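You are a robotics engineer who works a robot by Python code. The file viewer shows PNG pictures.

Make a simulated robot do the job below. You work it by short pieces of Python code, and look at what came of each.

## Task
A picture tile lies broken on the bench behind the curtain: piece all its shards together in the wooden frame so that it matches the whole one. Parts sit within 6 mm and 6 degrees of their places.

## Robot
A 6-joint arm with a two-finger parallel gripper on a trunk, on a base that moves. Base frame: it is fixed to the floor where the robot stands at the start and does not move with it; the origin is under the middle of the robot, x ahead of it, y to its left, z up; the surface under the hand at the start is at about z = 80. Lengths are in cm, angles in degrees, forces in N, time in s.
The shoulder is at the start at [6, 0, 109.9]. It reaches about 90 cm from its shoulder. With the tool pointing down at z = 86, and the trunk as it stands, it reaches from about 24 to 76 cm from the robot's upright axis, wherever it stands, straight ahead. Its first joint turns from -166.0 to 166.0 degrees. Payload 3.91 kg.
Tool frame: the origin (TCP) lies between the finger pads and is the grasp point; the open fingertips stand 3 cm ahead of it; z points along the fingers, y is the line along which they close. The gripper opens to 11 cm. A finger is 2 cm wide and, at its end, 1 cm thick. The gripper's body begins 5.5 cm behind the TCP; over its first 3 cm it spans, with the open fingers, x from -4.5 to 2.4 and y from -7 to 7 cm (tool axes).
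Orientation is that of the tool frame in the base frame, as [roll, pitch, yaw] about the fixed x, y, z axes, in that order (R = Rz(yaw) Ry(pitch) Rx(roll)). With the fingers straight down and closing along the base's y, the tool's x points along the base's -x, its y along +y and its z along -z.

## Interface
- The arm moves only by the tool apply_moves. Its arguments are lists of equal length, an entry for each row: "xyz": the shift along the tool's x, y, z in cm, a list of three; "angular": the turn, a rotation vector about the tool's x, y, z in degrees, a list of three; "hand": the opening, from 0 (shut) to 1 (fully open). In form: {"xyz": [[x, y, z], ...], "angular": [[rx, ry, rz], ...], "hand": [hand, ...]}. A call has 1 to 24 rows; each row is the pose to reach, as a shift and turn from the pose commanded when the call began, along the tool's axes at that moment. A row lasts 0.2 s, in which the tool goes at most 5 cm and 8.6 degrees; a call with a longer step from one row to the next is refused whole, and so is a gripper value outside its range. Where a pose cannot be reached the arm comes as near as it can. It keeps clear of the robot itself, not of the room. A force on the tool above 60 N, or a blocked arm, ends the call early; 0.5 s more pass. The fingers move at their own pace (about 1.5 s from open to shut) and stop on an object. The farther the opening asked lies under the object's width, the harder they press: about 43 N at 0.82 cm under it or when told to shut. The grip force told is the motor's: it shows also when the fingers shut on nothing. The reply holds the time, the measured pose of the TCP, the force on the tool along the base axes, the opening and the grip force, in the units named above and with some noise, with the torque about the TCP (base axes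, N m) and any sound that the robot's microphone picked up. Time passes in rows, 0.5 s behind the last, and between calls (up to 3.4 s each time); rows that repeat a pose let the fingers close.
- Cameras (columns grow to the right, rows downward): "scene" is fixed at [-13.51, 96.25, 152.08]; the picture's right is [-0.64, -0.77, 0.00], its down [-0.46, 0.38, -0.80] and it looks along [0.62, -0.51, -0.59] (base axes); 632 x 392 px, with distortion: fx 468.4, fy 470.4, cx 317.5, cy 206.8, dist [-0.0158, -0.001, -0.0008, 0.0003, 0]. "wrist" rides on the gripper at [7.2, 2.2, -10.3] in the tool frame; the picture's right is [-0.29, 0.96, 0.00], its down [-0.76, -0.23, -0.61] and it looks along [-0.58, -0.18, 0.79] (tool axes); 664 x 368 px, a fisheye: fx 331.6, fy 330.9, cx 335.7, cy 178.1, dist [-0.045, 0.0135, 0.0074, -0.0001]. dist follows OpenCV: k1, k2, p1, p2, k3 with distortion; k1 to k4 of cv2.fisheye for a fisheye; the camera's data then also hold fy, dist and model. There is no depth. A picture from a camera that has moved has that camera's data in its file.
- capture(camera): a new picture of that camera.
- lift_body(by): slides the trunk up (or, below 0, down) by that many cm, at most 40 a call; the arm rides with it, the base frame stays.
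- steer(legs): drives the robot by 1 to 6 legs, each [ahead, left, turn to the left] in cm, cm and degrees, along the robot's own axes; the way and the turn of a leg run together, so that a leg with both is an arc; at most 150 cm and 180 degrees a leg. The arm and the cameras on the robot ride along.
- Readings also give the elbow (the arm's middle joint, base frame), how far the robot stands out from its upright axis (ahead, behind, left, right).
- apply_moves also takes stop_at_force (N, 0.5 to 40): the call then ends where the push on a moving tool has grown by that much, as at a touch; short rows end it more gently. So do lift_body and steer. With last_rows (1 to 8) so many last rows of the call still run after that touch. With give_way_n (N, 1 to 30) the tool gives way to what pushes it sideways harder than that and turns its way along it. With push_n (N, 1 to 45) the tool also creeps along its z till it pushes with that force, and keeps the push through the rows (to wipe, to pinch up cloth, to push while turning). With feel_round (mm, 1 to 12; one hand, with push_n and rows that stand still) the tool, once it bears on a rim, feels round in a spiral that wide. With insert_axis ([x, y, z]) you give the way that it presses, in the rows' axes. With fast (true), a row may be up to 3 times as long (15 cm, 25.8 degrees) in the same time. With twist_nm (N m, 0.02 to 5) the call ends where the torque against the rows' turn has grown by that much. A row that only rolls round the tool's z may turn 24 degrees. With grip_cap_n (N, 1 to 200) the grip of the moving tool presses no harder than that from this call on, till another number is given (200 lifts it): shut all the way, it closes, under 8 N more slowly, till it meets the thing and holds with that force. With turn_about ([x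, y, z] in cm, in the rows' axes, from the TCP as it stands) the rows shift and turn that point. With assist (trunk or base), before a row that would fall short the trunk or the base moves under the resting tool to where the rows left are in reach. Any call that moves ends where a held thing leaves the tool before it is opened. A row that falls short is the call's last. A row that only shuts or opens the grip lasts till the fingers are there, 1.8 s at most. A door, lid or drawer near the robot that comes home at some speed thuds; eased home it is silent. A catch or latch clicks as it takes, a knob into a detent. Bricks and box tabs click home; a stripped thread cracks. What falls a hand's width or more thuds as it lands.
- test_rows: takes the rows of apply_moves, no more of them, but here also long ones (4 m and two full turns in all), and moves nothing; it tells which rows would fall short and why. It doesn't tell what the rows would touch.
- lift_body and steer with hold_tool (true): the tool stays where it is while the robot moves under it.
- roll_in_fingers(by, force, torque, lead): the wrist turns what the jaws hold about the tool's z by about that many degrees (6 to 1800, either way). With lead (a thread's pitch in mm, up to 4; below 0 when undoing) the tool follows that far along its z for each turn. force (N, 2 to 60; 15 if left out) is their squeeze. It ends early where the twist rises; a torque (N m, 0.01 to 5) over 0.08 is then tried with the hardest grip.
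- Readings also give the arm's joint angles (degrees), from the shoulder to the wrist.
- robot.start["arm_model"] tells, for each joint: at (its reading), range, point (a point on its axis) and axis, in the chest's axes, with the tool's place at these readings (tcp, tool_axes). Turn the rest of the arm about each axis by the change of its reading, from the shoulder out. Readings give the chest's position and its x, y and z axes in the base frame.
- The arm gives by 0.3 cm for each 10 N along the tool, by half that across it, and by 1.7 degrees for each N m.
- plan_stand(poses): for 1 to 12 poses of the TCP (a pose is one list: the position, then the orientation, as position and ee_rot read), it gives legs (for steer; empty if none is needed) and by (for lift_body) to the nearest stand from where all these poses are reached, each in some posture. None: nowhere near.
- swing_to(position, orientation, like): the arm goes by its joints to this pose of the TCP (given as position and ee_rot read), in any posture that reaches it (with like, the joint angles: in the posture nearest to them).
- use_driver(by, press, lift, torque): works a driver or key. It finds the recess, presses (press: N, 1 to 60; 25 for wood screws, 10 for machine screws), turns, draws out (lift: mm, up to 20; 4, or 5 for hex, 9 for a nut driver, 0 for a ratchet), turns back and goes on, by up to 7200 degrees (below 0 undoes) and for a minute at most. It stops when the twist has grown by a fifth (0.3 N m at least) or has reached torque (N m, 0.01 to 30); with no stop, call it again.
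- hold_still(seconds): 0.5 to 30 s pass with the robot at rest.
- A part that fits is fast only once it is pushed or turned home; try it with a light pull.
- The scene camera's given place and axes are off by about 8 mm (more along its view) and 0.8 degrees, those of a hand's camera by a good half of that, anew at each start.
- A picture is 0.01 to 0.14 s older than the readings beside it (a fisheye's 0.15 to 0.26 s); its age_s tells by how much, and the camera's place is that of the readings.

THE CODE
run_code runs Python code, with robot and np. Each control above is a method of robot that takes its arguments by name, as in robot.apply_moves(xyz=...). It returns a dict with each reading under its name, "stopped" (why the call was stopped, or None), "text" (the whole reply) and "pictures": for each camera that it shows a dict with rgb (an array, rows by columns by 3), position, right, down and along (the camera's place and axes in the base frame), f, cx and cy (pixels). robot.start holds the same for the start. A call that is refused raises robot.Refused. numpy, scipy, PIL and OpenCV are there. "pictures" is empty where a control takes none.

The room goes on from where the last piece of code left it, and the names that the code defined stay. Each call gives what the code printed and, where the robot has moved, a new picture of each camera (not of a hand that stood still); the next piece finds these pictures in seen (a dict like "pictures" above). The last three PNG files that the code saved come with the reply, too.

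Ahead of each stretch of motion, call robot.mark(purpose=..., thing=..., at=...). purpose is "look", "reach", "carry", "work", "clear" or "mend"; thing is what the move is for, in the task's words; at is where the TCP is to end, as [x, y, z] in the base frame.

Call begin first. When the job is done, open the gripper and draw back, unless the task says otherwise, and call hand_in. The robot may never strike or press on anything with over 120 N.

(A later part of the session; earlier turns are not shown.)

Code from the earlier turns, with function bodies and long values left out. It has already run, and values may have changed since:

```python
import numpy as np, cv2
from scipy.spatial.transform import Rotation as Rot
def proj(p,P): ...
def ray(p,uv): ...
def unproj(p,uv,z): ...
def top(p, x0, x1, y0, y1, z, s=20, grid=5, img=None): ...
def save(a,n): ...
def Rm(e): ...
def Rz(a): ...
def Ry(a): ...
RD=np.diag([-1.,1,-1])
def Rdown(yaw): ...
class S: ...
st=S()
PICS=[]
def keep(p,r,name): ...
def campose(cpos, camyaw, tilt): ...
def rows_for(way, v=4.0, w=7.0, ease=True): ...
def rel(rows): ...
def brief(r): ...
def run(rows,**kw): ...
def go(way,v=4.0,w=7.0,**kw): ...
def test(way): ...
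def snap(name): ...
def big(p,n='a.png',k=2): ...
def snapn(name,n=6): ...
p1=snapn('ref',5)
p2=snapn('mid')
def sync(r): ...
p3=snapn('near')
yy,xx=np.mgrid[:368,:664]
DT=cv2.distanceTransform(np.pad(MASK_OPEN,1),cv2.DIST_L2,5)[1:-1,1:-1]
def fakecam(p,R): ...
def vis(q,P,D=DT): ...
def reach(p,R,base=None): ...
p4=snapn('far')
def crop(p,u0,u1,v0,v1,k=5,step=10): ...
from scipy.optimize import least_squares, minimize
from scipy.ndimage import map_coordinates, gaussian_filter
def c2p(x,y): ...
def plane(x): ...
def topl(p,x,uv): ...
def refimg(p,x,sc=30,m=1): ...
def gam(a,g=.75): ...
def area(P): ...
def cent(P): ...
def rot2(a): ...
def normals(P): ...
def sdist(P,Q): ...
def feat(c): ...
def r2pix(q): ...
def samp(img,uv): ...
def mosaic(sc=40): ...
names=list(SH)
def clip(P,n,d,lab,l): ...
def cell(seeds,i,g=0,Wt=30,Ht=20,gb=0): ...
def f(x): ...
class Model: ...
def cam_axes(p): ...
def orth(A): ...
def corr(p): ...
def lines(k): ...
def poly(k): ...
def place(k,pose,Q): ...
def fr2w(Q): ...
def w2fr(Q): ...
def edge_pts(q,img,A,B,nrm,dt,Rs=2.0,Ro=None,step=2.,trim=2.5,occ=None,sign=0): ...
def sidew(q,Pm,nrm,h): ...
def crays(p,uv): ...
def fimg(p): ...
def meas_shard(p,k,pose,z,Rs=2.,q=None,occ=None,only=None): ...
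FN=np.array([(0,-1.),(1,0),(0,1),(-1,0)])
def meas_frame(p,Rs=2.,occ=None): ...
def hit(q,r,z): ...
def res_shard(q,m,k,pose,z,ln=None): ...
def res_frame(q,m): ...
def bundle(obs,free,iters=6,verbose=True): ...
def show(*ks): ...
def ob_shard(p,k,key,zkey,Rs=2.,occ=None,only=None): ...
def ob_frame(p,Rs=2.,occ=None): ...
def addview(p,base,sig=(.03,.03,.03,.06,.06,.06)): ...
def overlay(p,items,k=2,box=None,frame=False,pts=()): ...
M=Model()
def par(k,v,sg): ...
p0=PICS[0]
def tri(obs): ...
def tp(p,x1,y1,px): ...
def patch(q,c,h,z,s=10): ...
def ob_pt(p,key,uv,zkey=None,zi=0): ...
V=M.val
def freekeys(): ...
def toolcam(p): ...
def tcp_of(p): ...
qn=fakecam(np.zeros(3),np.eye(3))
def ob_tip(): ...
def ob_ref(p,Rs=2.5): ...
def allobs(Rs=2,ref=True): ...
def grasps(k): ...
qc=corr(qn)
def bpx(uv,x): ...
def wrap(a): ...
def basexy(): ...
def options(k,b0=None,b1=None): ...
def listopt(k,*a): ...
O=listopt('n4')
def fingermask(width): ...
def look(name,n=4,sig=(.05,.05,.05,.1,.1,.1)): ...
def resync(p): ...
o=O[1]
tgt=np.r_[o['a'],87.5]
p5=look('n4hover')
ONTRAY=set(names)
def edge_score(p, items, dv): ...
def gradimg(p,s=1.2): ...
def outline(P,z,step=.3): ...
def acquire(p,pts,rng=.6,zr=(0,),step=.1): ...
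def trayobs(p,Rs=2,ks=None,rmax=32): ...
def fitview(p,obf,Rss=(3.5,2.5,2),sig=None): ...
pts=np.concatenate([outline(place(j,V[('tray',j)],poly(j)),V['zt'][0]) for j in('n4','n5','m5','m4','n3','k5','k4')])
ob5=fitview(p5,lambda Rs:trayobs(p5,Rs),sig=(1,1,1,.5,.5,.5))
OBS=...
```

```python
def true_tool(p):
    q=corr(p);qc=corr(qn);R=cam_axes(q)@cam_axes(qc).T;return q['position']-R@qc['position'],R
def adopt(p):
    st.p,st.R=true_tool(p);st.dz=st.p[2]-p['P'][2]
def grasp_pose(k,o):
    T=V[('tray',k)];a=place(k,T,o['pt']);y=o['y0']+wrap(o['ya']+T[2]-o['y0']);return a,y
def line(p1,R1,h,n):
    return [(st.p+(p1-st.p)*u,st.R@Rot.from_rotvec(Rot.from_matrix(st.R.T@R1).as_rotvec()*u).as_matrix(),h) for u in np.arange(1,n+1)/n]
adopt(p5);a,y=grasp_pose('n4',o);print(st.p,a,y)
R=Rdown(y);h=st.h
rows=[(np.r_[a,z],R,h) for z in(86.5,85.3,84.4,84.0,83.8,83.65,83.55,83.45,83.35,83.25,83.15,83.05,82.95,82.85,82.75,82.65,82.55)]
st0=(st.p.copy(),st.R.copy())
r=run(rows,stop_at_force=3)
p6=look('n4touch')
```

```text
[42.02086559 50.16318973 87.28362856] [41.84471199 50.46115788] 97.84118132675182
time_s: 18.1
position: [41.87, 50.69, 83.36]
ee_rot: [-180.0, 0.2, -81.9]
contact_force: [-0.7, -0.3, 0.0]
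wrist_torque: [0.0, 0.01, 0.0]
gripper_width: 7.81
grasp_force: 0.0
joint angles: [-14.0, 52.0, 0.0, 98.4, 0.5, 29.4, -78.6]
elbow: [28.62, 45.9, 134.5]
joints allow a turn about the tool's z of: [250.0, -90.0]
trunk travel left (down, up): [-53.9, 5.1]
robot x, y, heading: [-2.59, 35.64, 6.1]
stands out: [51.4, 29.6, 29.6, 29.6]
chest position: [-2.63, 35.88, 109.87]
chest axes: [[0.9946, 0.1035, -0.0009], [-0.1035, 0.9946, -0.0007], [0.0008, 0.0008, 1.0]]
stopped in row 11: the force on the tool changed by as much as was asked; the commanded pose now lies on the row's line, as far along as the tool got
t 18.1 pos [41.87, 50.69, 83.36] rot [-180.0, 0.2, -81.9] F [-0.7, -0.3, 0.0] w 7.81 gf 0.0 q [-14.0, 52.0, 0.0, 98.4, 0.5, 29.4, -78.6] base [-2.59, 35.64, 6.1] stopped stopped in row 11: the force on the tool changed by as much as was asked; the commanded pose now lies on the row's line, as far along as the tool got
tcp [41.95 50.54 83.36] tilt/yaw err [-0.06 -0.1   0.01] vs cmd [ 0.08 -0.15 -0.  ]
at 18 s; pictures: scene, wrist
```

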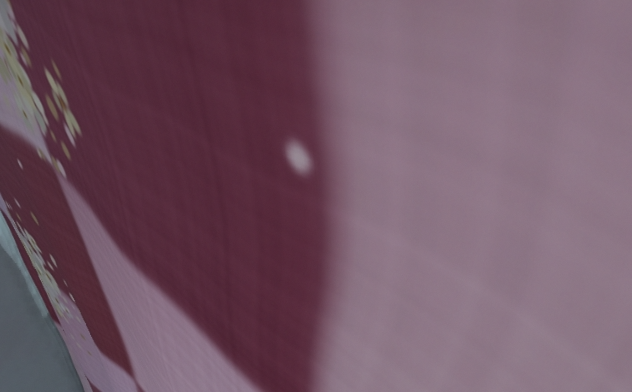

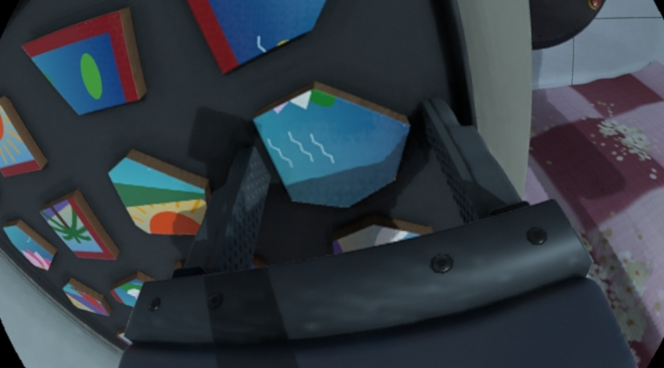

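```python
V[('view',p6['name'])][:]=V[('view',p5['name'])]
OBS[p6['name']]=fitview(p6,lambda Rs:trayobs(p6,Rs),sig=(.3,.3,.3,.3,.3,.3))
M.prior[('view',p6['name'])]=M.prior[('view',p5['name'])]
bundle(sum(OBS.values(),[]),list(V),iters=4)
show('cdt','cdr','tip','ks','zt','fz','gap',('view',p5['name']),('view',p6['name']))
P_,R_=true_tool(p6);print(P_,'tip below top',V['zt'][0]-(P_[2]-3-V['tip'][2]))
a,y=grasp_pose('n4',o);print(a,y,np.degrees(Rot.from_matrix(R_@Rdown(y).T).as_rotvec()))
save(overlay(p6,[(place(j,V[('tray',j)],poly(j)),V['zt'][0]-d,c) for j in('n4','n5','m5','m4','n3','k5','k4') for d,c in((0,(255,255,0)),(.8,(255,0,0)))],3,(20,480,0,270)),'a.png')
```

```text
n 752 mad px 0.139 step 0.0001
view offset [-0.035  0.114 -0.044 -0.101  0.146 -0.04 ]
n 3700 mad px 0.116 step 0.0151
cdt [-0.33  -0.47  -0.041] +- [0.026 0.036 0.054]
cdr [-0.272  0.239  0.044] +- [0.037 0.044 0.028]
tip [-0.019  0.039  0.005] +- [0.022 0.022 0.048]
ks [1.01] +- [0.008]
zt [80.968] +- [0.09]
fz [81.024 81.379] +- [0.102 0.101]
gap [0.031 0.04 ] +- [0.024 0.059]
('view', 'n4hover#6') [ 0.053 -0.03   0.075 -0.197  0.108 -0.009] +- [0.037 0.04  0.036 0.071 0.062 0.062]
('view', 'n4touch#7') [-0.021  0.067 -0.035 -0.068  0.129 -0.023] +- [0.037 0.04  0.037 0.066 0.058 0.063]
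[41.80893362 50.49517862 83.25912984] tip below top 0.7131275737248046
[41.81740273 50.4649358 ] 97.84125112763267 [0.06764831 0.14315761 0.30202683]
at 18 s; pictures: a.png
```

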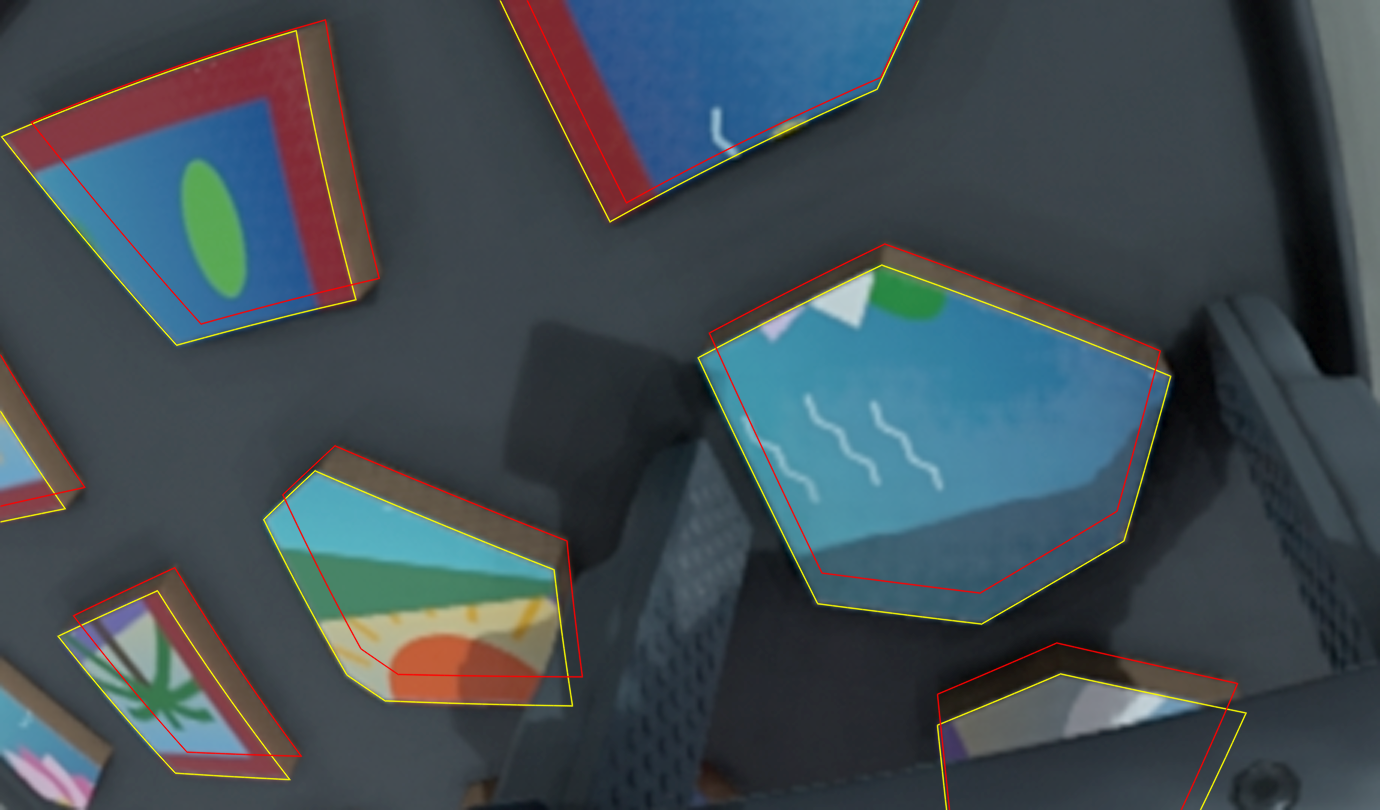

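```python
def run(rows,**kw):
    r=None
    while rows:
        ch=rows[:24];rows=rows[24:]
        r=robot.apply_moves(**rel(ch),**kw);st.last=r
        if r['stopped']:
            p=robot.capture(camera='wrist')['pictures']['wrist'];st.p,st.R=tcp_of(p);st.h=ch[-1][2];break
        st.p,st.R,st.h=ch[-1]
    brief(r)
    for l in r['text'].split('\n'):
        if any(w in l for w in('sound','thud','click','short','left the')): print('!!',l)
    return r
adopt(p6);R=Rdown(y);zg=V['zt'][0]-.40+3
r=run([(np.r_[a,zg],R,st.h),(np.r_[a,zg],R,0)],grip_cap_n=18)
print(r['text'])
p7=look('n4grip')
```

```text
t 19.5 pos [41.85, 50.48, 83.78] rot [-179.9, -0.2, -82.3] F [-0.4, 0.6, 0.0] w 6.22 gf 15.4 q [-14.2, 51.6, 0.0, 98.4, -0.4, 29.8, -77.2] base [-2.59, 35.64, 6.1] stopped None
time_s: 19.5
position: [41.85, 50.48, 83.78]
ee_rot: [-179.9, -0.2, -82.3]
contact_force: [-0.4, 0.6, 0.0]
wrist_torque: [0.02, 0.0, 0.01]
gripper_width: 6.22
grasp_force: 15.4
joint angles: [-14.2, 51.6, 0.0, 98.4, -0.4, 29.8, -77.2]
elbow: [28.23, 45.54, 134.91]
joints allow a turn about the tool's z of: [250.0, -90.0]
trunk travel left (down, up): [-53.9, 5.1]
robot x, y, heading: [-2.59, 35.64, 6.1]
stands out: [51.4, 29.6, 29.6, 29.6]
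chest position: [-2.63, 35.89, 109.87]
chest axes: [[0.9946, 0.1035, -0.0009], [-0.1035, 0.9946, -0.0008], [0.0008, 0.0008, 1.0]]
tcp [41.9  50.62 83.62] tilt/yaw err [-0.2  -0.12 -0.09] vs cmd [0.08 0.16 0.05]
at 20 s; pictures: scene, wrist
```

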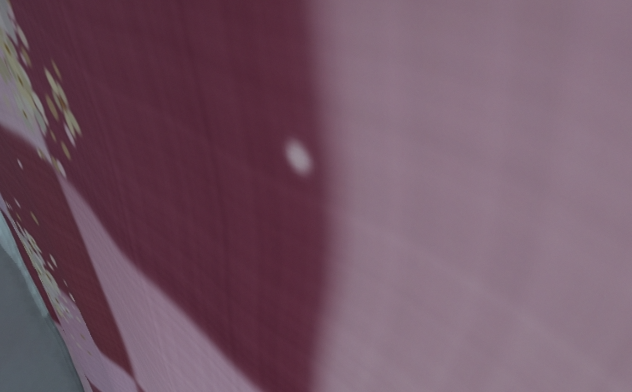

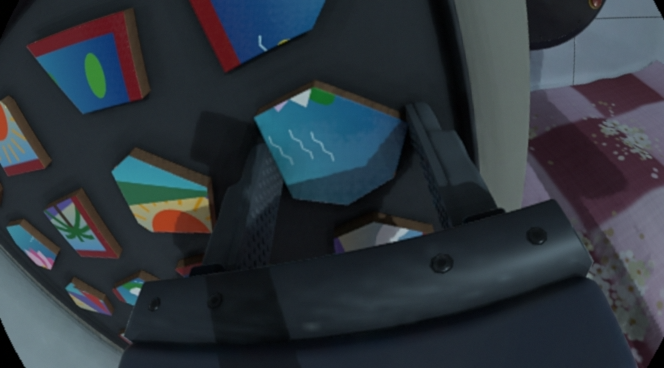

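```python
class Held: pass
def heldfit(p,k,init,Rss=(4,2.5,2,2),tilt=.6,quiet=False,only=None):
    """pose of the held shard in the level tool frame (TCP at the origin, yaw 0): x,y,angle,z of top,tilt x,tilt y"""
    qc=corr(dict(fakecam(np.zeros(3),RD),name='x',base=-1));x=np.array(init,float);x0=x.copy();ln=lines(k)
    def cam(x):
        Rt=Rot.from_rotvec(np.radians([x[4],x[5],0])).as_matrix();c=np.r_[x[:2],x[3]];q=dict(qc)
        q['position']=c+Rt.T@(qc['position']-c);q['right'],q['down'],q['along']=(Rt.T@cam_axes(qc)).T;return q
    for Rs in Rss:
        m=meas_shard(p,k,x[:3],x[3],Rs,q=cam(x),only=only)
        fn=lambda x:np.r_[res_shard(cam(x),m,k,x[:3],x[3],ln),.4*(x[3]-x0[3])/.15,.4*x[4:]/tilt]
        s=least_squares(fn,x,loss='cauchy',f_scale=.4);x=s.x
    r=s.fun[:-3]
    if not quiet: print('held',k,x.round(3),'grip depth %.2f'%(x[3]+3),'n',len(r),'mad %.2f'%(1.48*np.median(abs(r))),'edges',{M.lab[k][e]:(int((m['e']==e).sum()),round(float(np.median(r[m['e']==e])),2)) for e in np.unique(m['e'])})
    H=Held();H.x=x;H.k=k;H.cam=cam(x);H.m=m;return H
def held_init(k,o,depth=.4):
    return [*(rot2(-o['ya'])@(M.c[k]-o['pt'])),-o['ya'],-3+depth,0,0]
def heldpic(p,H,k=3,box=(130,530,20,260)):
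    u0,u1,v0,v1=box;im=gam(cv2.resize(p['rgb'][v0:v1,u0:u1],None,fx=k,fy=k,interpolation=cv2.INTER_CUBIC))
    for d,col in((0,(255,255,0)),):
        P=place(H.k,H.x[:3],poly(H.k));Pd=np.concatenate([P[i]+np.linspace(0,1,12)[:,None]*(P[(i+1)%len(P)]-P[i]) for i in range(len(P))])
        uv=(proj(H.cam,np.c_[Pd,np.full(len(Pd),H.x[3]-d)])-[u0,v0]+.5)*k-.5;cv2.polylines(im,[(uv*16).astype(np.int32)],True,col,1,cv2.LINE_AA,4)
    return im
print(np.round(held_init('n4',o),3))
H=heldfit(p7,'n4',held_init('n4',o));save(heldpic(p7,H),'a.png')
save(np.hstack([gam(top(corr(p),45,70,18,42,82.5,s=16,grid=5)) for p in(p0,p2,p3)]),'b.png')
```

```text
[   0.242   -0.36  -159.965   -2.6      0.       0.   ]
held n4 [ 2.37000e-01 -3.82000e-01 -1.59908e+02 -2.54500e+00 -1.49000e-01
 -3.41000e-01] grip depth 0.46 n 158 mad 0.08 edges {'m3': (45, 0.0), 'k3': (31, -0.0), 'm4': (14, -0.0), 'f3': (24, -0.03), 'k2': (24, 0.04), 'n5': (20, -0.05)}
at 20 s; pictures: a.png, b.png
```

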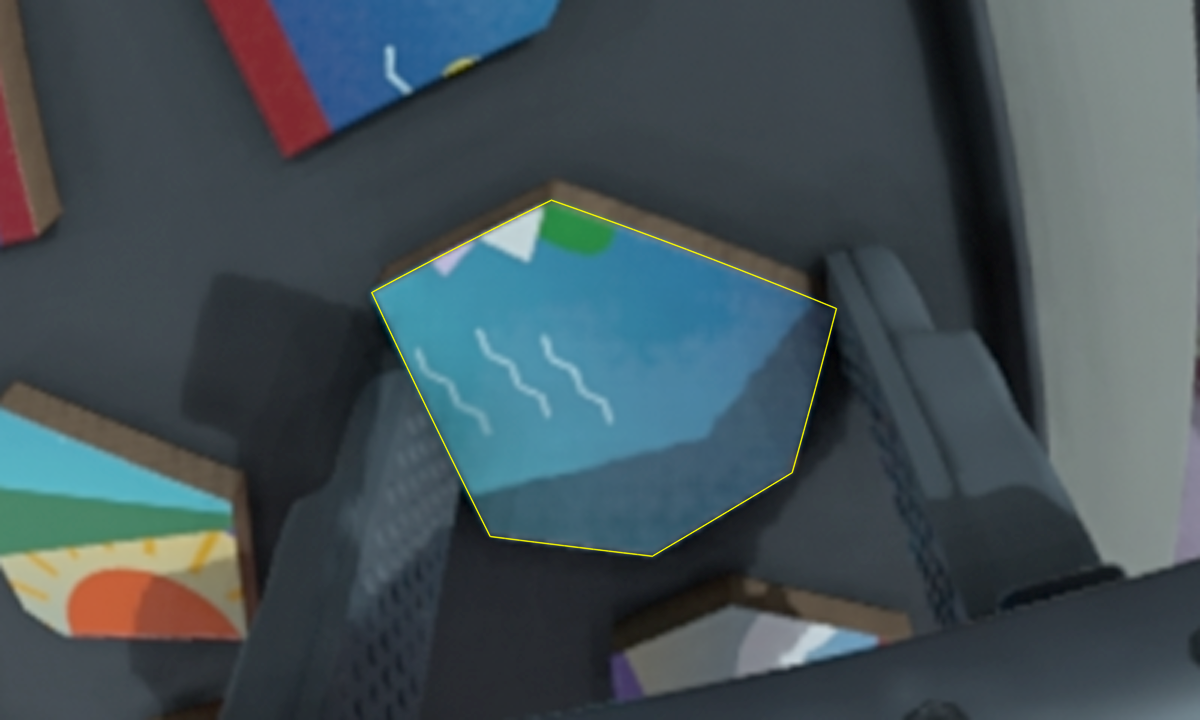

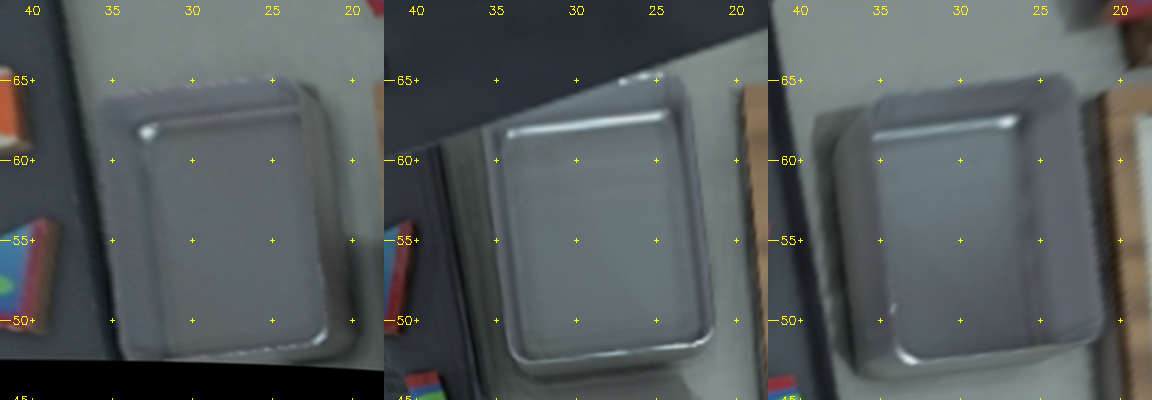

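```python
def yaw_of(R): return np.degrees(np.arctan2(-R[0,1],R[1,1]))
def arc(p1,y1,h,zc,y0=None,up=1.6,v=4.2,w=7.8,via=None,first=.6,hdelay=0):
    """rows for: straight up a little, a rounded arc at height zc, down to p1; the yaw runs from y0 to y1 as given (no wrapping)"""
    p0_=st.p.copy();p1=np.array(p1,float);ya=yaw_of(st.R);y0=ya if y0 is None else y0+wrap(ya-y0)
    E0=Rot.from_matrix(st.R@Rdown(ya).T).as_rotvec()
    d=p1[:2]-p0_[:2];L=np.linalg.norm(d);u=d/max(L,1e-6);rr=min(7,L/2.2);t=np.linspace(0,1,30)[:,None]
    A=p0_+[0,0,up];B=np.r_[p0_[:2],zc];C=np.r_[p0_[:2]+u*rr,zc];D=np.r_[p1[:2]-u*rr,zc];E=np.r_[p1[:2],zc]
    pts=np.vstack([p0_+(A-p0_)*t,(1-t)**2*A+2*t*(1-t)*B+t**2*C,C+(D-C)*np.linspace(0,1,120)[:,None],(1-t)**2*D+2*t*(1-t)*E+t**2*p1])
    fr=np.clip((pts[:,:2]-p0_[:2])@u/max(L,1e-6),0,1)
    if via is not None: pts[:,:2]+=np.outer(4*fr*(1-fr),via)
    ds=np.linalg.norm(np.diff(pts,axis=0),axis=1);s=np.r_[0,np.cumsum(ds)]
    vv=np.minimum(v,np.minimum(np.sqrt(first**2+2*1.1*s),np.sqrt(.4**2+2*1.1*(s[-1]-s))))
    dt=np.maximum(ds/((vv[1:]+vv[:-1])/2),abs(y1-y0)*np.abs(np.diff(fr))/w);T=np.r_[0,np.cumsum(dt+1e-9)];n=int(np.ceil(T[-1]));rows=[]
    for i,tt in enumerate(np.arange(1,n+1)/n*T[-1]):
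        f=np.interp(tt,T,fr);rows.append((np.array([np.interp(tt,T,pts[:,j]) for j in range(3)]),Rot.from_rotvec(E0*(1-f)).as_matrix()@Rdown(y0+(y1-y0)*f),h if i>=hdelay else st.h))
    return rows
def tool_for(H,pose):
    """TCP xy and yaw that put the held shard at this pose"""
    y=pose[2]-H.x[2];return pose[:2]-rot2(y)@H.x[:2],y
def nominal(k): return np.r_[fr2w(M.c[k]),V['frame'][2]-90]
V[('view',p7['name'])][:]=V[('view',p6['name'])]
ONTRAY.discard('n4')
OBS[p7['name']]=fitview(p7,lambda Rs:trayobs(p7,Rs),sig=(.3,.3,.3,.3,.3,.3));adopt(p7);print(st.p)
xy,y1=tool_for(H,nominal('n4'));y1=o['y1']+wrap(y1-o['y1'])
rows=arc([*xy,86.3],y1,0,88.7);print(len(rows),xy,y1)
robot.mark(purpose='carry',thing='shard n4 (water, middle)',at=[*xy.round(1),84])
r=run(rows)
p8=look('n4over')
H8=heldfit(p8,'n4',H.x)
save(overlay(p8,[],2,frame=True),'a.png')
```

```text
n 573 mad px 0.102 step 0.0
view offset [ 0.004 -0.009 -0.019 -0.145  0.046 -0.039]
[41.80790005 50.48766145 83.52389125]
18 [52.81104324 -3.3848514 ] 74.87465661452958
t 24.2 pos [52.9, -3.35, 86.08] rot [-179.8, 0.4, -105.2] F [-0.4, 0.2, 0.1] w 6.22 gf 15.9 q [44.9, 73.4, 0.0, 40.8, 0.5, 65.7, -114.0] base [-2.59, 35.64, 6.1] stopped None
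tcp [53.   -3.38 86.05] tilt/yaw err [ 0.32 -0.34 -0.05] vs cmd [ 0.19  0.01 -0.25]
held n4 [ 2.62000e-01 -3.96000e-01 -1.59768e+02 -2.62600e+00  3.46000e-01
 -1.19000e-01] grip depth 0.37 n 154 mad 0.11 edges {'m3': (44, 0.01), 'k3': (30, 0.04), 'm4': (13, -0.05), 'f3': (23, 0.03), 'k2': (24, 0.02), 'n5': (20, 0.05)}
at 24 s; pictures: scene, wrist, a.png
```

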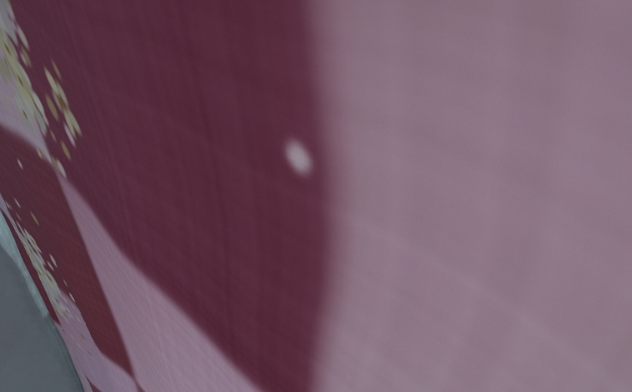

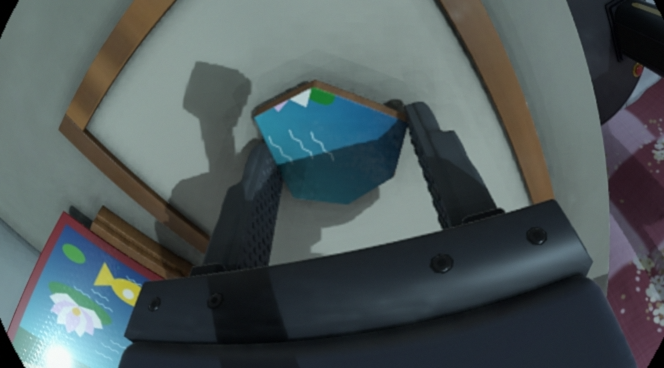

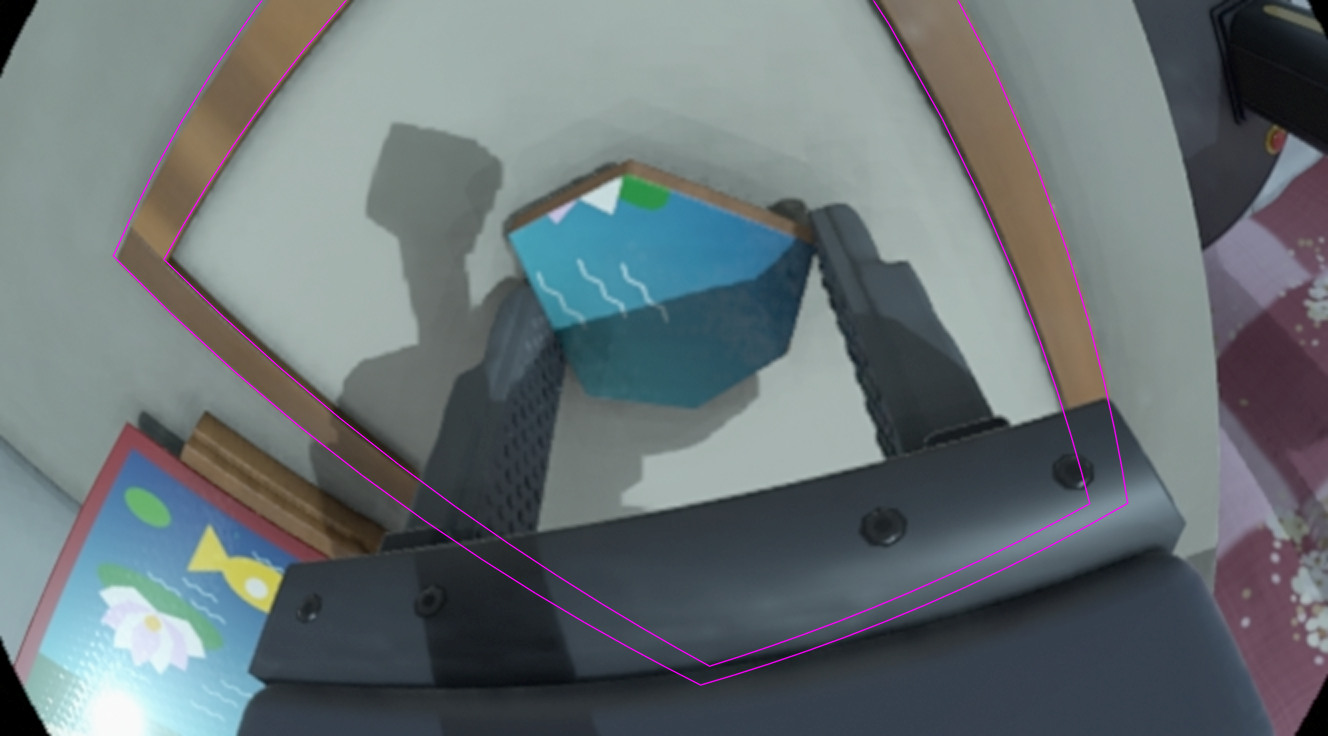

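```python
def hp(p):
    g=np.log(fimg(p)+15);return cv2.GaussianBlur(g,(0,0),.7)-cv2.GaussianBlur(g,(0,0),3)
A,B=hp(p7),hp(p8)
for (u,v,h) in((298,147,12),(308,102,7),(278,150,8)):
    G=np.stack(np.meshgrid(np.arange(u-h,u+h),np.arange(v-h,v+h)),-1).astype(float)
    f=lambda x:(np.stack([map_coordinates(B[...,c],[G[...,1]+x[1],G[...,0]+x[0]],order=3) for c in range(3)],-1)*x[2]-samp(A,G)).ravel()
    print(least_squares(f,[.1,.1,1],loss='cauchy',f_scale=.03).x.round(2))
def heldmask(p,H):
    P=place(H.k,H.x[:3],poly(H.k));Pd=outline(P,0,.2)[:,:2];uv=np.vstack([proj(H.cam,np.c_[Pd,np.full(len(Pd),H.x[3]-d)]) for d in(0,.8)])
    m=(p['dt']>0).astype(np.uint8);cv2.fillConvexPoly(m,cv2.convexHull(uv.round().astype(np.int32)),0);p['dt0']=p['dt']
    p['dt']=cv2.distanceTransform(np.pad(m,1),cv2.DIST_L2,5)[1:-1,1:-1]
heldmask(p8,H8)
OBS[p8['name']]=fitview(p8,lambda Rs:ob_frame(p8,Rs),sig=(.4,.4,.4,.3,.3,.3))
M.prior[('view',p8['name'])]=M.prior[('view',p5['name'])]
del OBS[p7['name']]
bundle(sum(OBS.values(),[]),list(V),iters=4)
show('cdt','cdr','tip','ks','zt','fz','fb','fsize','frame','gap',('base',1),('view',p8['name']))
save(overlay(p8,[],3,(30,600,0,260),frame=True,pts=[OBS[p8['name']][0]['m']['uv']]),'a.png')
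```

```text
[-0.02 -0.05  0.85]
[-0.02 -0.05  1.02]
[0.08 0.05 1.  ]
n 151 mad px 0.181 step 0.0002
view offset [-0.099 -0.04   0.082 -0.11  -0.009 -0.196]
n 3851 mad px 0.117 step 0.0091
cdt [-0.347 -0.461 -0.07 ] +- [0.026 0.036 0.053]
cdr [-0.246  0.276  0.018] +- [0.036 0.042 0.028]
tip [-0.017  0.041  0.001] +- [0.023 0.022 0.047]
ks [1.01] +- [0.008]
zt [81.009] +- [0.075]
fz [81.053 81.425] +- [0.078 0.078]
fb [-0.049] +- [0.082]
fsize [30.087 20.046  1.802] +- [0.052 0.043 0.019]
frame [55.266  1.559  5.023] +- [0.071 0.064 0.092]
gap [0.031 0.039] +- [0.024 0.059]
('base', 1) [-0.152 -0.127  0.021 -0.014  0.071  0.005] +- [0.07  0.1   0.042 0.039 0.038 0.088]
('view', 'n4over#9') [-0.001 -0.013  0.03  -0.028 -0.025 -0.077] +- [0.05  0.054 0.047 0.092 0.103 0.076]
at 24 s; pictures: a.png
```

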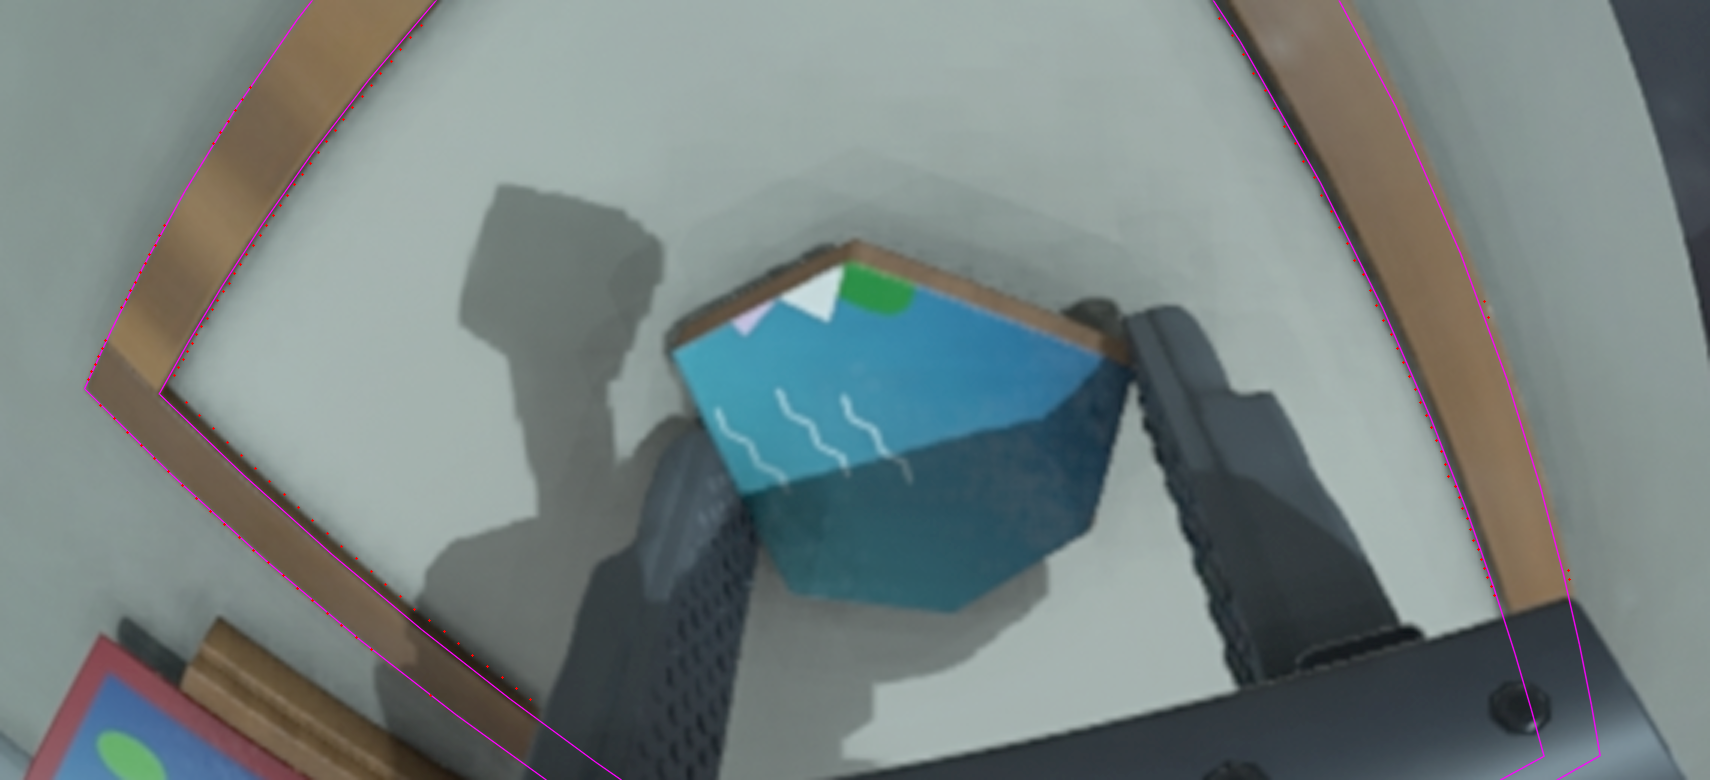

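```python
ALLP=[p0,p1,p2,p3,p4,p5,p6,p7,p8]
p8['dt']=p8['dt0']
for g in(1,1.6,2.2):
    for p in(p7,p8): p['fimg']=(110*(p['rgb']/110.)**g).astype(np.float32)
    print(g,heldfit(p7,'n4',H.x,quiet=True).x.round(3),heldfit(p8,'n4',H.x,quiet=True).x.round(3))
for p in(p7,p8): del p['fimg']
heldmask(p8,H8)
V['fsize'][:]=[30.5,20.4,1.85];V['fz'][:]=[80.6,81.0];V['frame'][:2]+=[.15,0]
for Rs in(6,4,2.5,2):
    OBS[p8['name']]=ob_frame(p8,Rs);OBS['old']=[x for x in OBS['old'] if 'frame' not in x['keys']]+sum([ob_frame(p,max(Rs/2,2)) for p in(p0,p2,p3)],[])
    bundle(sum(OBS.values(),[]),list(V),iters=3)
show('cdt','cdr','tip','ks','zt','fz','fb','fsize','frame','gap',('base',1),('view',p8['name']))
for x in OBS['old']+OBS[p8['name']]:
    if 'frame' in x['keys']:
        r=x['fn'](corr(x['p']));e=x['m']['e'];print(x['p']['name'],{int(j):(int((e==j).sum()),round(float(np.median(r[e==j])),2)) for j in np.unique(e)})
save(overlay(p8,[],3,(30,600,0,260),frame=True,pts=[OBS[p8['name']][0]['m']['uv']]),'a.png')
```

```text
1 [ 2.16000e-01 -3.84000e-01 -1.59866e+02 -2.51700e+00 -1.36000e-01
 -3.24000e-01] [ 2.41000e-01 -3.98000e-01 -1.59725e+02 -2.59900e+00  3.60000e-01
 -1.07000e-01]
1.6 [   0.251   -0.393 -159.917   -2.579   -0.202   -0.383] [   0.251   -0.39  -159.8     -2.599    0.222   -0.187]
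2.2 [   0.276   -0.399 -159.981   -2.622   -0.242   -0.382] [   0.26    -0.384 -159.857   -2.599    0.163   -0.214]
n 3850 mad px 0.118 step 0.0126
n 3848 mad px 0.116 step 0.0047
n 3850 mad px 0.116 step 0.0027
n 3851 mad px 0.116 step 0.0018
cdt [-0.354 -0.46  -0.076] +- [0.026 0.037 0.053]
cdr [-0.231  0.293 -0.002] +- [0.036 0.041 0.028]
tip [-0.017  0.04   0.002] +- [0.024 0.023 0.048]
ks [1.01] +- [0.008]
zt [81.012] +- [0.076]
fz [81.056 81.429] +- [0.078 0.078]
fb [-0.053] +- [0.081]
fsize [30.089 20.049  1.801] +- [0.052 0.043 0.018]
frame [55.257  1.558  5.039] +- [0.07  0.064 0.092]
gap [0.031 0.039] +- [0.024 0.059]
('base', 1) [-0.173 -0.128  0.019 -0.012  0.07   0.007] +- [0.07  0.1   0.042 0.039 0.038 0.087]
('view', 'n4over#9') [ 0.007 -0.01   0.032 -0.021 -0.035 -0.085] +- [0.05  0.054 0.047 0.092 0.102 0.075]
start {0: (23, 0.2), 1: (25, -0.13), 2: (21, -0.2), 3: (20, -0.06), 5: (11, 0.16), 6: (8, -0.3), 7: (5, 0.13)}
mid {0: (34, 0.04), 1: (22, 0.01), 2: (18, 0.1), 3: (19, 0.08), 5: (26, 0.05), 6: (16, -0.12)}
near {2: (5, 0.08), 3: (20, -0.03), 6: (4, 0.06)}
n4over#9 {0: (43, 0.02), 1: (36, 0.07), 2: (25, -0.02), 4: (4, 1.56), 5: (23, -0.06), 6: (21, 0.01)}
at 24 s; pictures: a.png
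```

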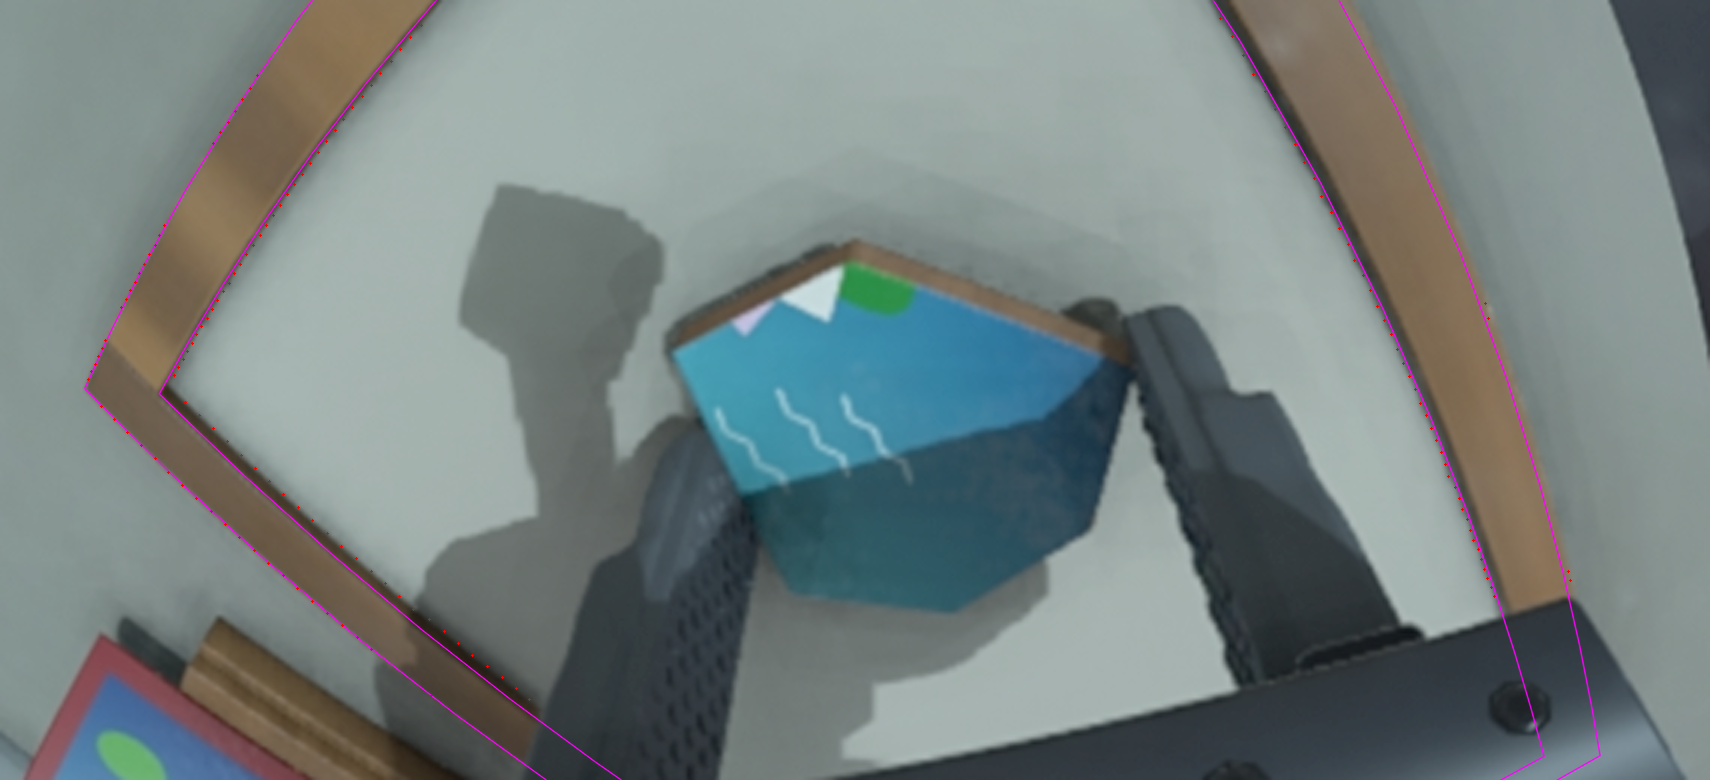

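```python
def fimg(p):
    if 'fimg' not in p: p['fimg']=(110*(p['rgb']/110.)**1.9).astype(np.float32)
    return p['fimg']
def frview(p,u0,u1,v0,v1,z,s=40,q=None):
    q=q or corr(p);U=u0+(np.arange(int((u1-u0)*s))+.5)/s;Vv=v1-(np.arange(int((v1-v0)*s))+.5)/s
    G=fr2w(np.stack(np.meshgrid(U,Vv),-1));uv=proj(q,np.dstack([G,np.full(G.shape[:2],z)])).astype(np.float32)
    return cv2.remap(p['rgb'],uv[...,0],uv[...,1],cv2.INTER_CUBIC)
im=gam(frview(p8,-3,19,-13,13,V['fz'][1],36));save(im,'a.png')
save(np.hstack([gam(crop(p8,430,570,0,210,4)),gam(crop(p8,50,220,0,210,4))]),'b.png')
```

```text
at 24 s; pictures: a.png, b.png
```

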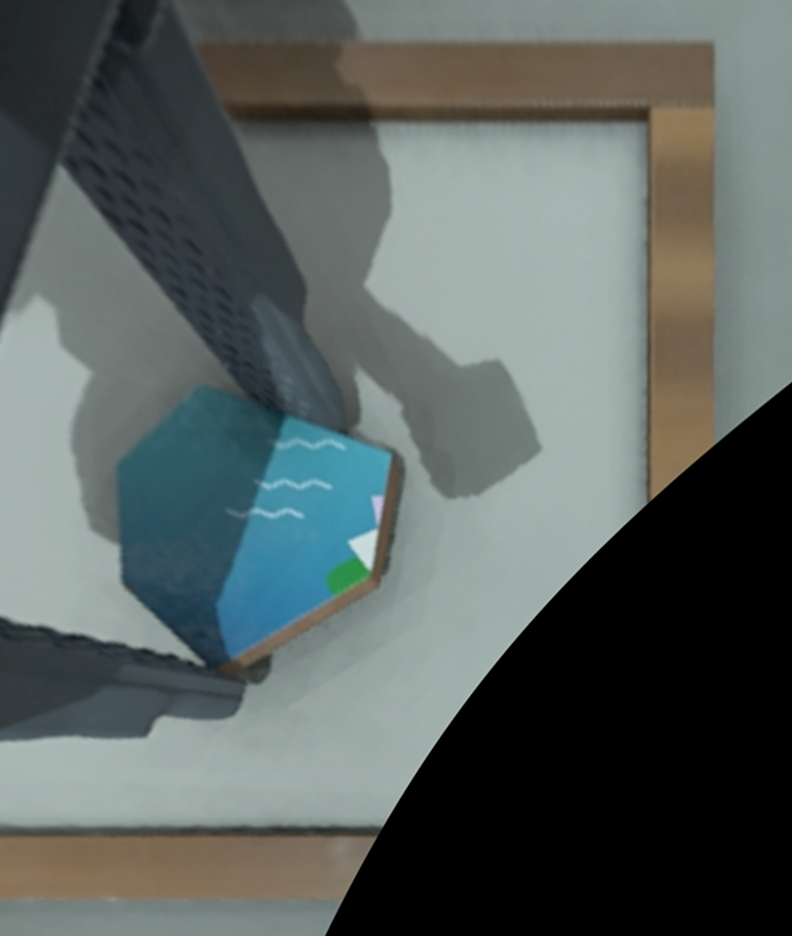

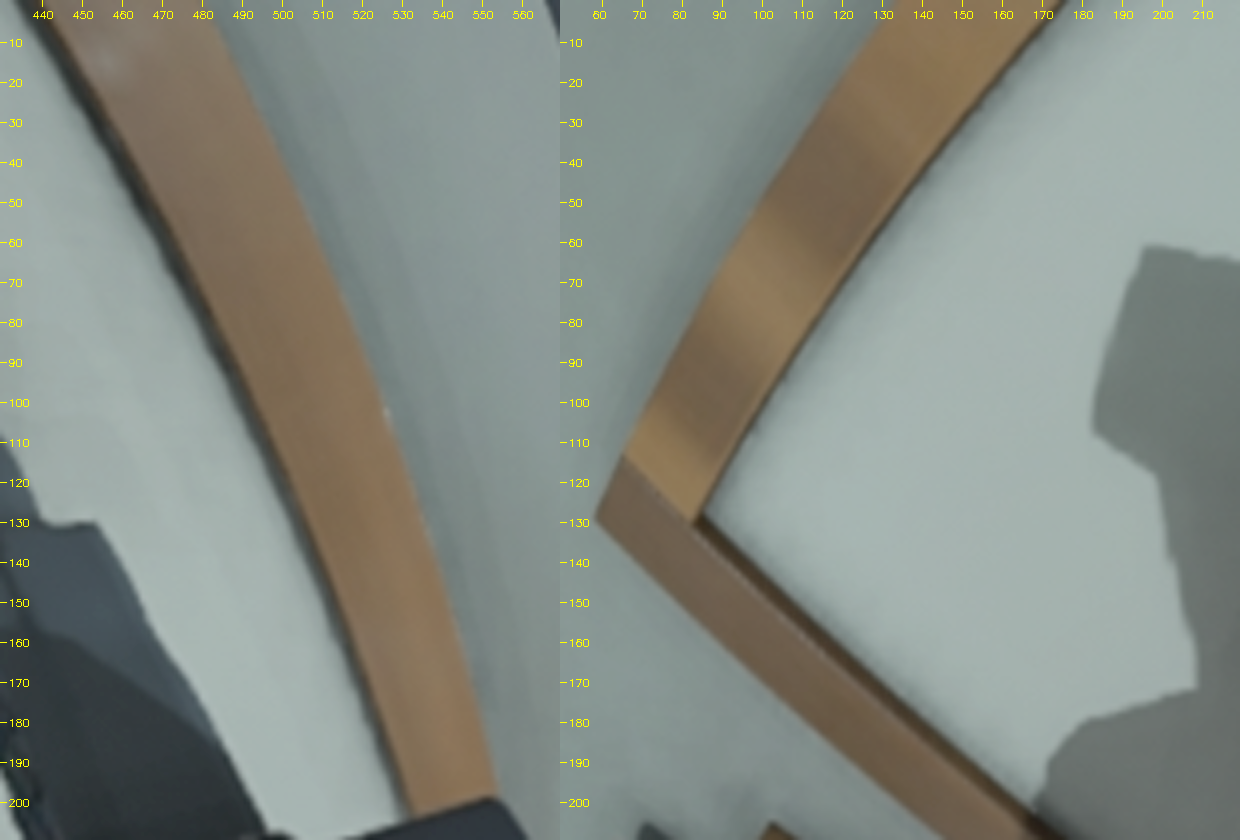

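```python
def chans(p):
    if 'wood' not in p:
        f=fimg(p);w=(f[...,0]-f[...,2]);p['wood']=np.dstack([w,w,w]);p['red']=np.dstack([f[...,0]]*3)
    return p['wood'],p['red']
def meas_frame(p,Rs=2.,occ=None):
    q=corr(p);V=M.val;Wf,Hf,rw=V['fsize'];zf,zr=V['fz'];out=[];wood,red=chans(p)
    for outer in(0,1):
        a=Wf/2+rw*outer;b=Hf/2+rw*outer;C=fr2w(np.array([[-a,-b],[a,-b],[a,b],[-a,b]]))
        for i in range(4):
            n=np.r_[FN[i]@rot2(V['frame'][2]-90).T,0];A2,B2=C[i],C[(i+1)%4]
            face=(q['position'][:2]-A2)@n[:2]>0
            if outer and face: continue
            side=(not outer) and (not face)
            uv,sc,g=edge_pts(q,red if side else wood,np.r_[A2,zr],np.r_[B2,zr],n,p.get('dt',DT),Rs,step=5,trim=4,occ=occ,sign=-1 if outer else 1)
            if side and len(uv):
                Pw=unproj(q,uv,zr);ok=np.array([sidew(q,x,-n,.4)>2.8 for x in Pw]);uv,sc=uv[ok],sc[ok]
            if len(uv): out.append((i+4*outer,False,uv,sc))
    if not out: return None
    return dict(e=np.concatenate([[o[0]]*len(o[2]) for o in out]),low=np.concatenate([[o[1]]*len(o[2]) for o in out]),r=crays(p,np.concatenate([o[2] for o in out])),w=np.concatenate([o[3] for o in out]),uv=np.concatenate([o[2] for o in out]))
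for p in ALLP: p.pop('fimg',None)
V['fsize'][:]=[30.3,20.3,1.76];M.prior['fb']=(np.zeros(1),.05)
def old_obs(Rs=2):
    ob=allobs(Rs)
    return ob
for Rs in(3,2,2):
    ONTRAY.add('n4')
    OBS={'old':old_obs(Rs),p5['name']:trayobs(p5),p6['name']:trayobs(p6),p8['name']:ob_frame(p8,Rs)}
    ONTRAY.discard('n4')
    bundle(sum(OBS.values(),[]),list(V),iters=3)
show('cdt','cdr','tip','ks','zt','fz','fb','fsize','frame','gap',('base',1),('view',p8['name']))
for x in OBS['old']+OBS[p8['name']]:
    if 'frame' in x['keys']:
        r=x['fn'](corr(x['p']));e=x['m']['e'];print(x['p']['name'],{int(j):(int((e==j).sum()),round(float(np.median(r[e==j])),2)) for j in np.unique(e)})
print('eo',np.std(np.concatenate([V[('eo',k)] for k in names])))
print(grasps('n4')[0]['w'])
```

```text
n 3728 mad px 0.12 step 0.0392
n 3688 mad px 0.115 step 0.014
n 3677 mad px 0.114 step 0.007
cdt [-0.369 -0.44  -0.118] +- [0.027 0.037 0.053]
cdr [-0.171  0.319 -0.051] +- [0.037 0.04  0.028]
tip [-0.016  0.042 -0.004] +- [0.025 0.023 0.048]
ks [1.009] +- [0.008]
zt [81.079] +- [0.076]
fz [81.2   81.579] +- [2.    0.079]
fb [-0.012] +- [0.049]
fsize [30.022 20.034  1.813] +- [0.054 0.047 0.025]
frame [55.142  1.535  5.151] +- [0.071 0.065 0.092]
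gap [0.061 0.057] +- [0.024 0.057]
('base', 1) [-0.217 -0.191  0.01   0.023  0.064  0.057] +- [0.071 0.101 0.042 0.039 0.038 0.088]
('view', 'n4over#9') [ 0.037 -0.01   0.03  -0.08  -0.056 -0.002] +- [0.051 0.054 0.046 0.092 0.101 0.078]
start {0: (22, 0.02), 5: (30, 0.01), 6: (12, 0.16), 7: (22, -0.1)}
mid {0: (34, -0.03), 3: (19, 0.04), 5: (26, 0.03), 6: (20, 0.05)}
near {3: (20, -0.0), 6: (7, -0.01)}
n4over#9 {2: (25, -0.13), 4: (41, -0.01), 5: (38, 0.02), 6: (22, 0.03)}
eo 0.0034084699600596523
6.309371119042533
at 24 s; pictures: none, as the robot has not moved
```

```python
p8['dt']=p8['dt0'];H=heldfit(p8,'n4',H.x);heldmask(p8,H);adopt(p8)
xy,y1=tool_for(H,nominal('n4'));R=Rdown(y1);print(st.p,xy,y1)
rows=[(np.r_[xy,z],R,0) for z in[85.5,85.1]+list(np.arange(84.9,83.3,-.1))]
r=run(rows,stop_at_force=2.5);print(r['stopped'])
p9=look('n4down')
H9=heldfit(p9,'n4',H.x)
```

```text
held n4 [ 1.35000e-01 -3.56000e-01 -1.59854e+02 -2.44300e+00  2.82000e-01
 -7.60000e-02] grip depth 0.56 n 153 mad 0.09 edges {'m3': (44, -0.02), 'k3': (30, 0.03), 'm4': (12, -0.04), 'f3': (23, 0.05), 'k2': (24, -0.03), 'n5': (20, 0.04)}
[52.8743751  -3.54238653 86.00544091] [52.72356741 -3.31356955] 75.00544563253604
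t 27.1 pos [52.65, -3.19, 84.48] rot [179.9, -0.1, -105.3] F [-0.2, -0.9, -0.2] w 6.22 gf 15.6 q [44.7, 74.5, 0.0, 41.5, -0.1, 63.9, -113.4] base [-2.59, 35.64, 6.1] stopped stopped in row 12: the force on the tool changed by as much as was asked; the commanded pose now lies on the row's line, as far along as the tool got
stopped in row 12: the force on the tool changed by as much as was asked; the commanded pose now lies on the row's line, as far along as the tool got
tcp [52.79 -3.05 84.44] tilt/yaw err [0. 0. 0.] vs cmd [0. 0. 0.]
held n4 [   0.163   -0.364 -159.762   -2.493    0.32    -0.622] grip depth 0.51 n 124 mad 0.12 edges {'m3': (43, -0.03), 'k3': (30, 0.05), 'm4': (14, -0.05), 'f3': (22, 0.04), 'k2': (10, -0.11), 'n5': (5, 0.24)}
at 27 s; pictures: scene, wrist
```

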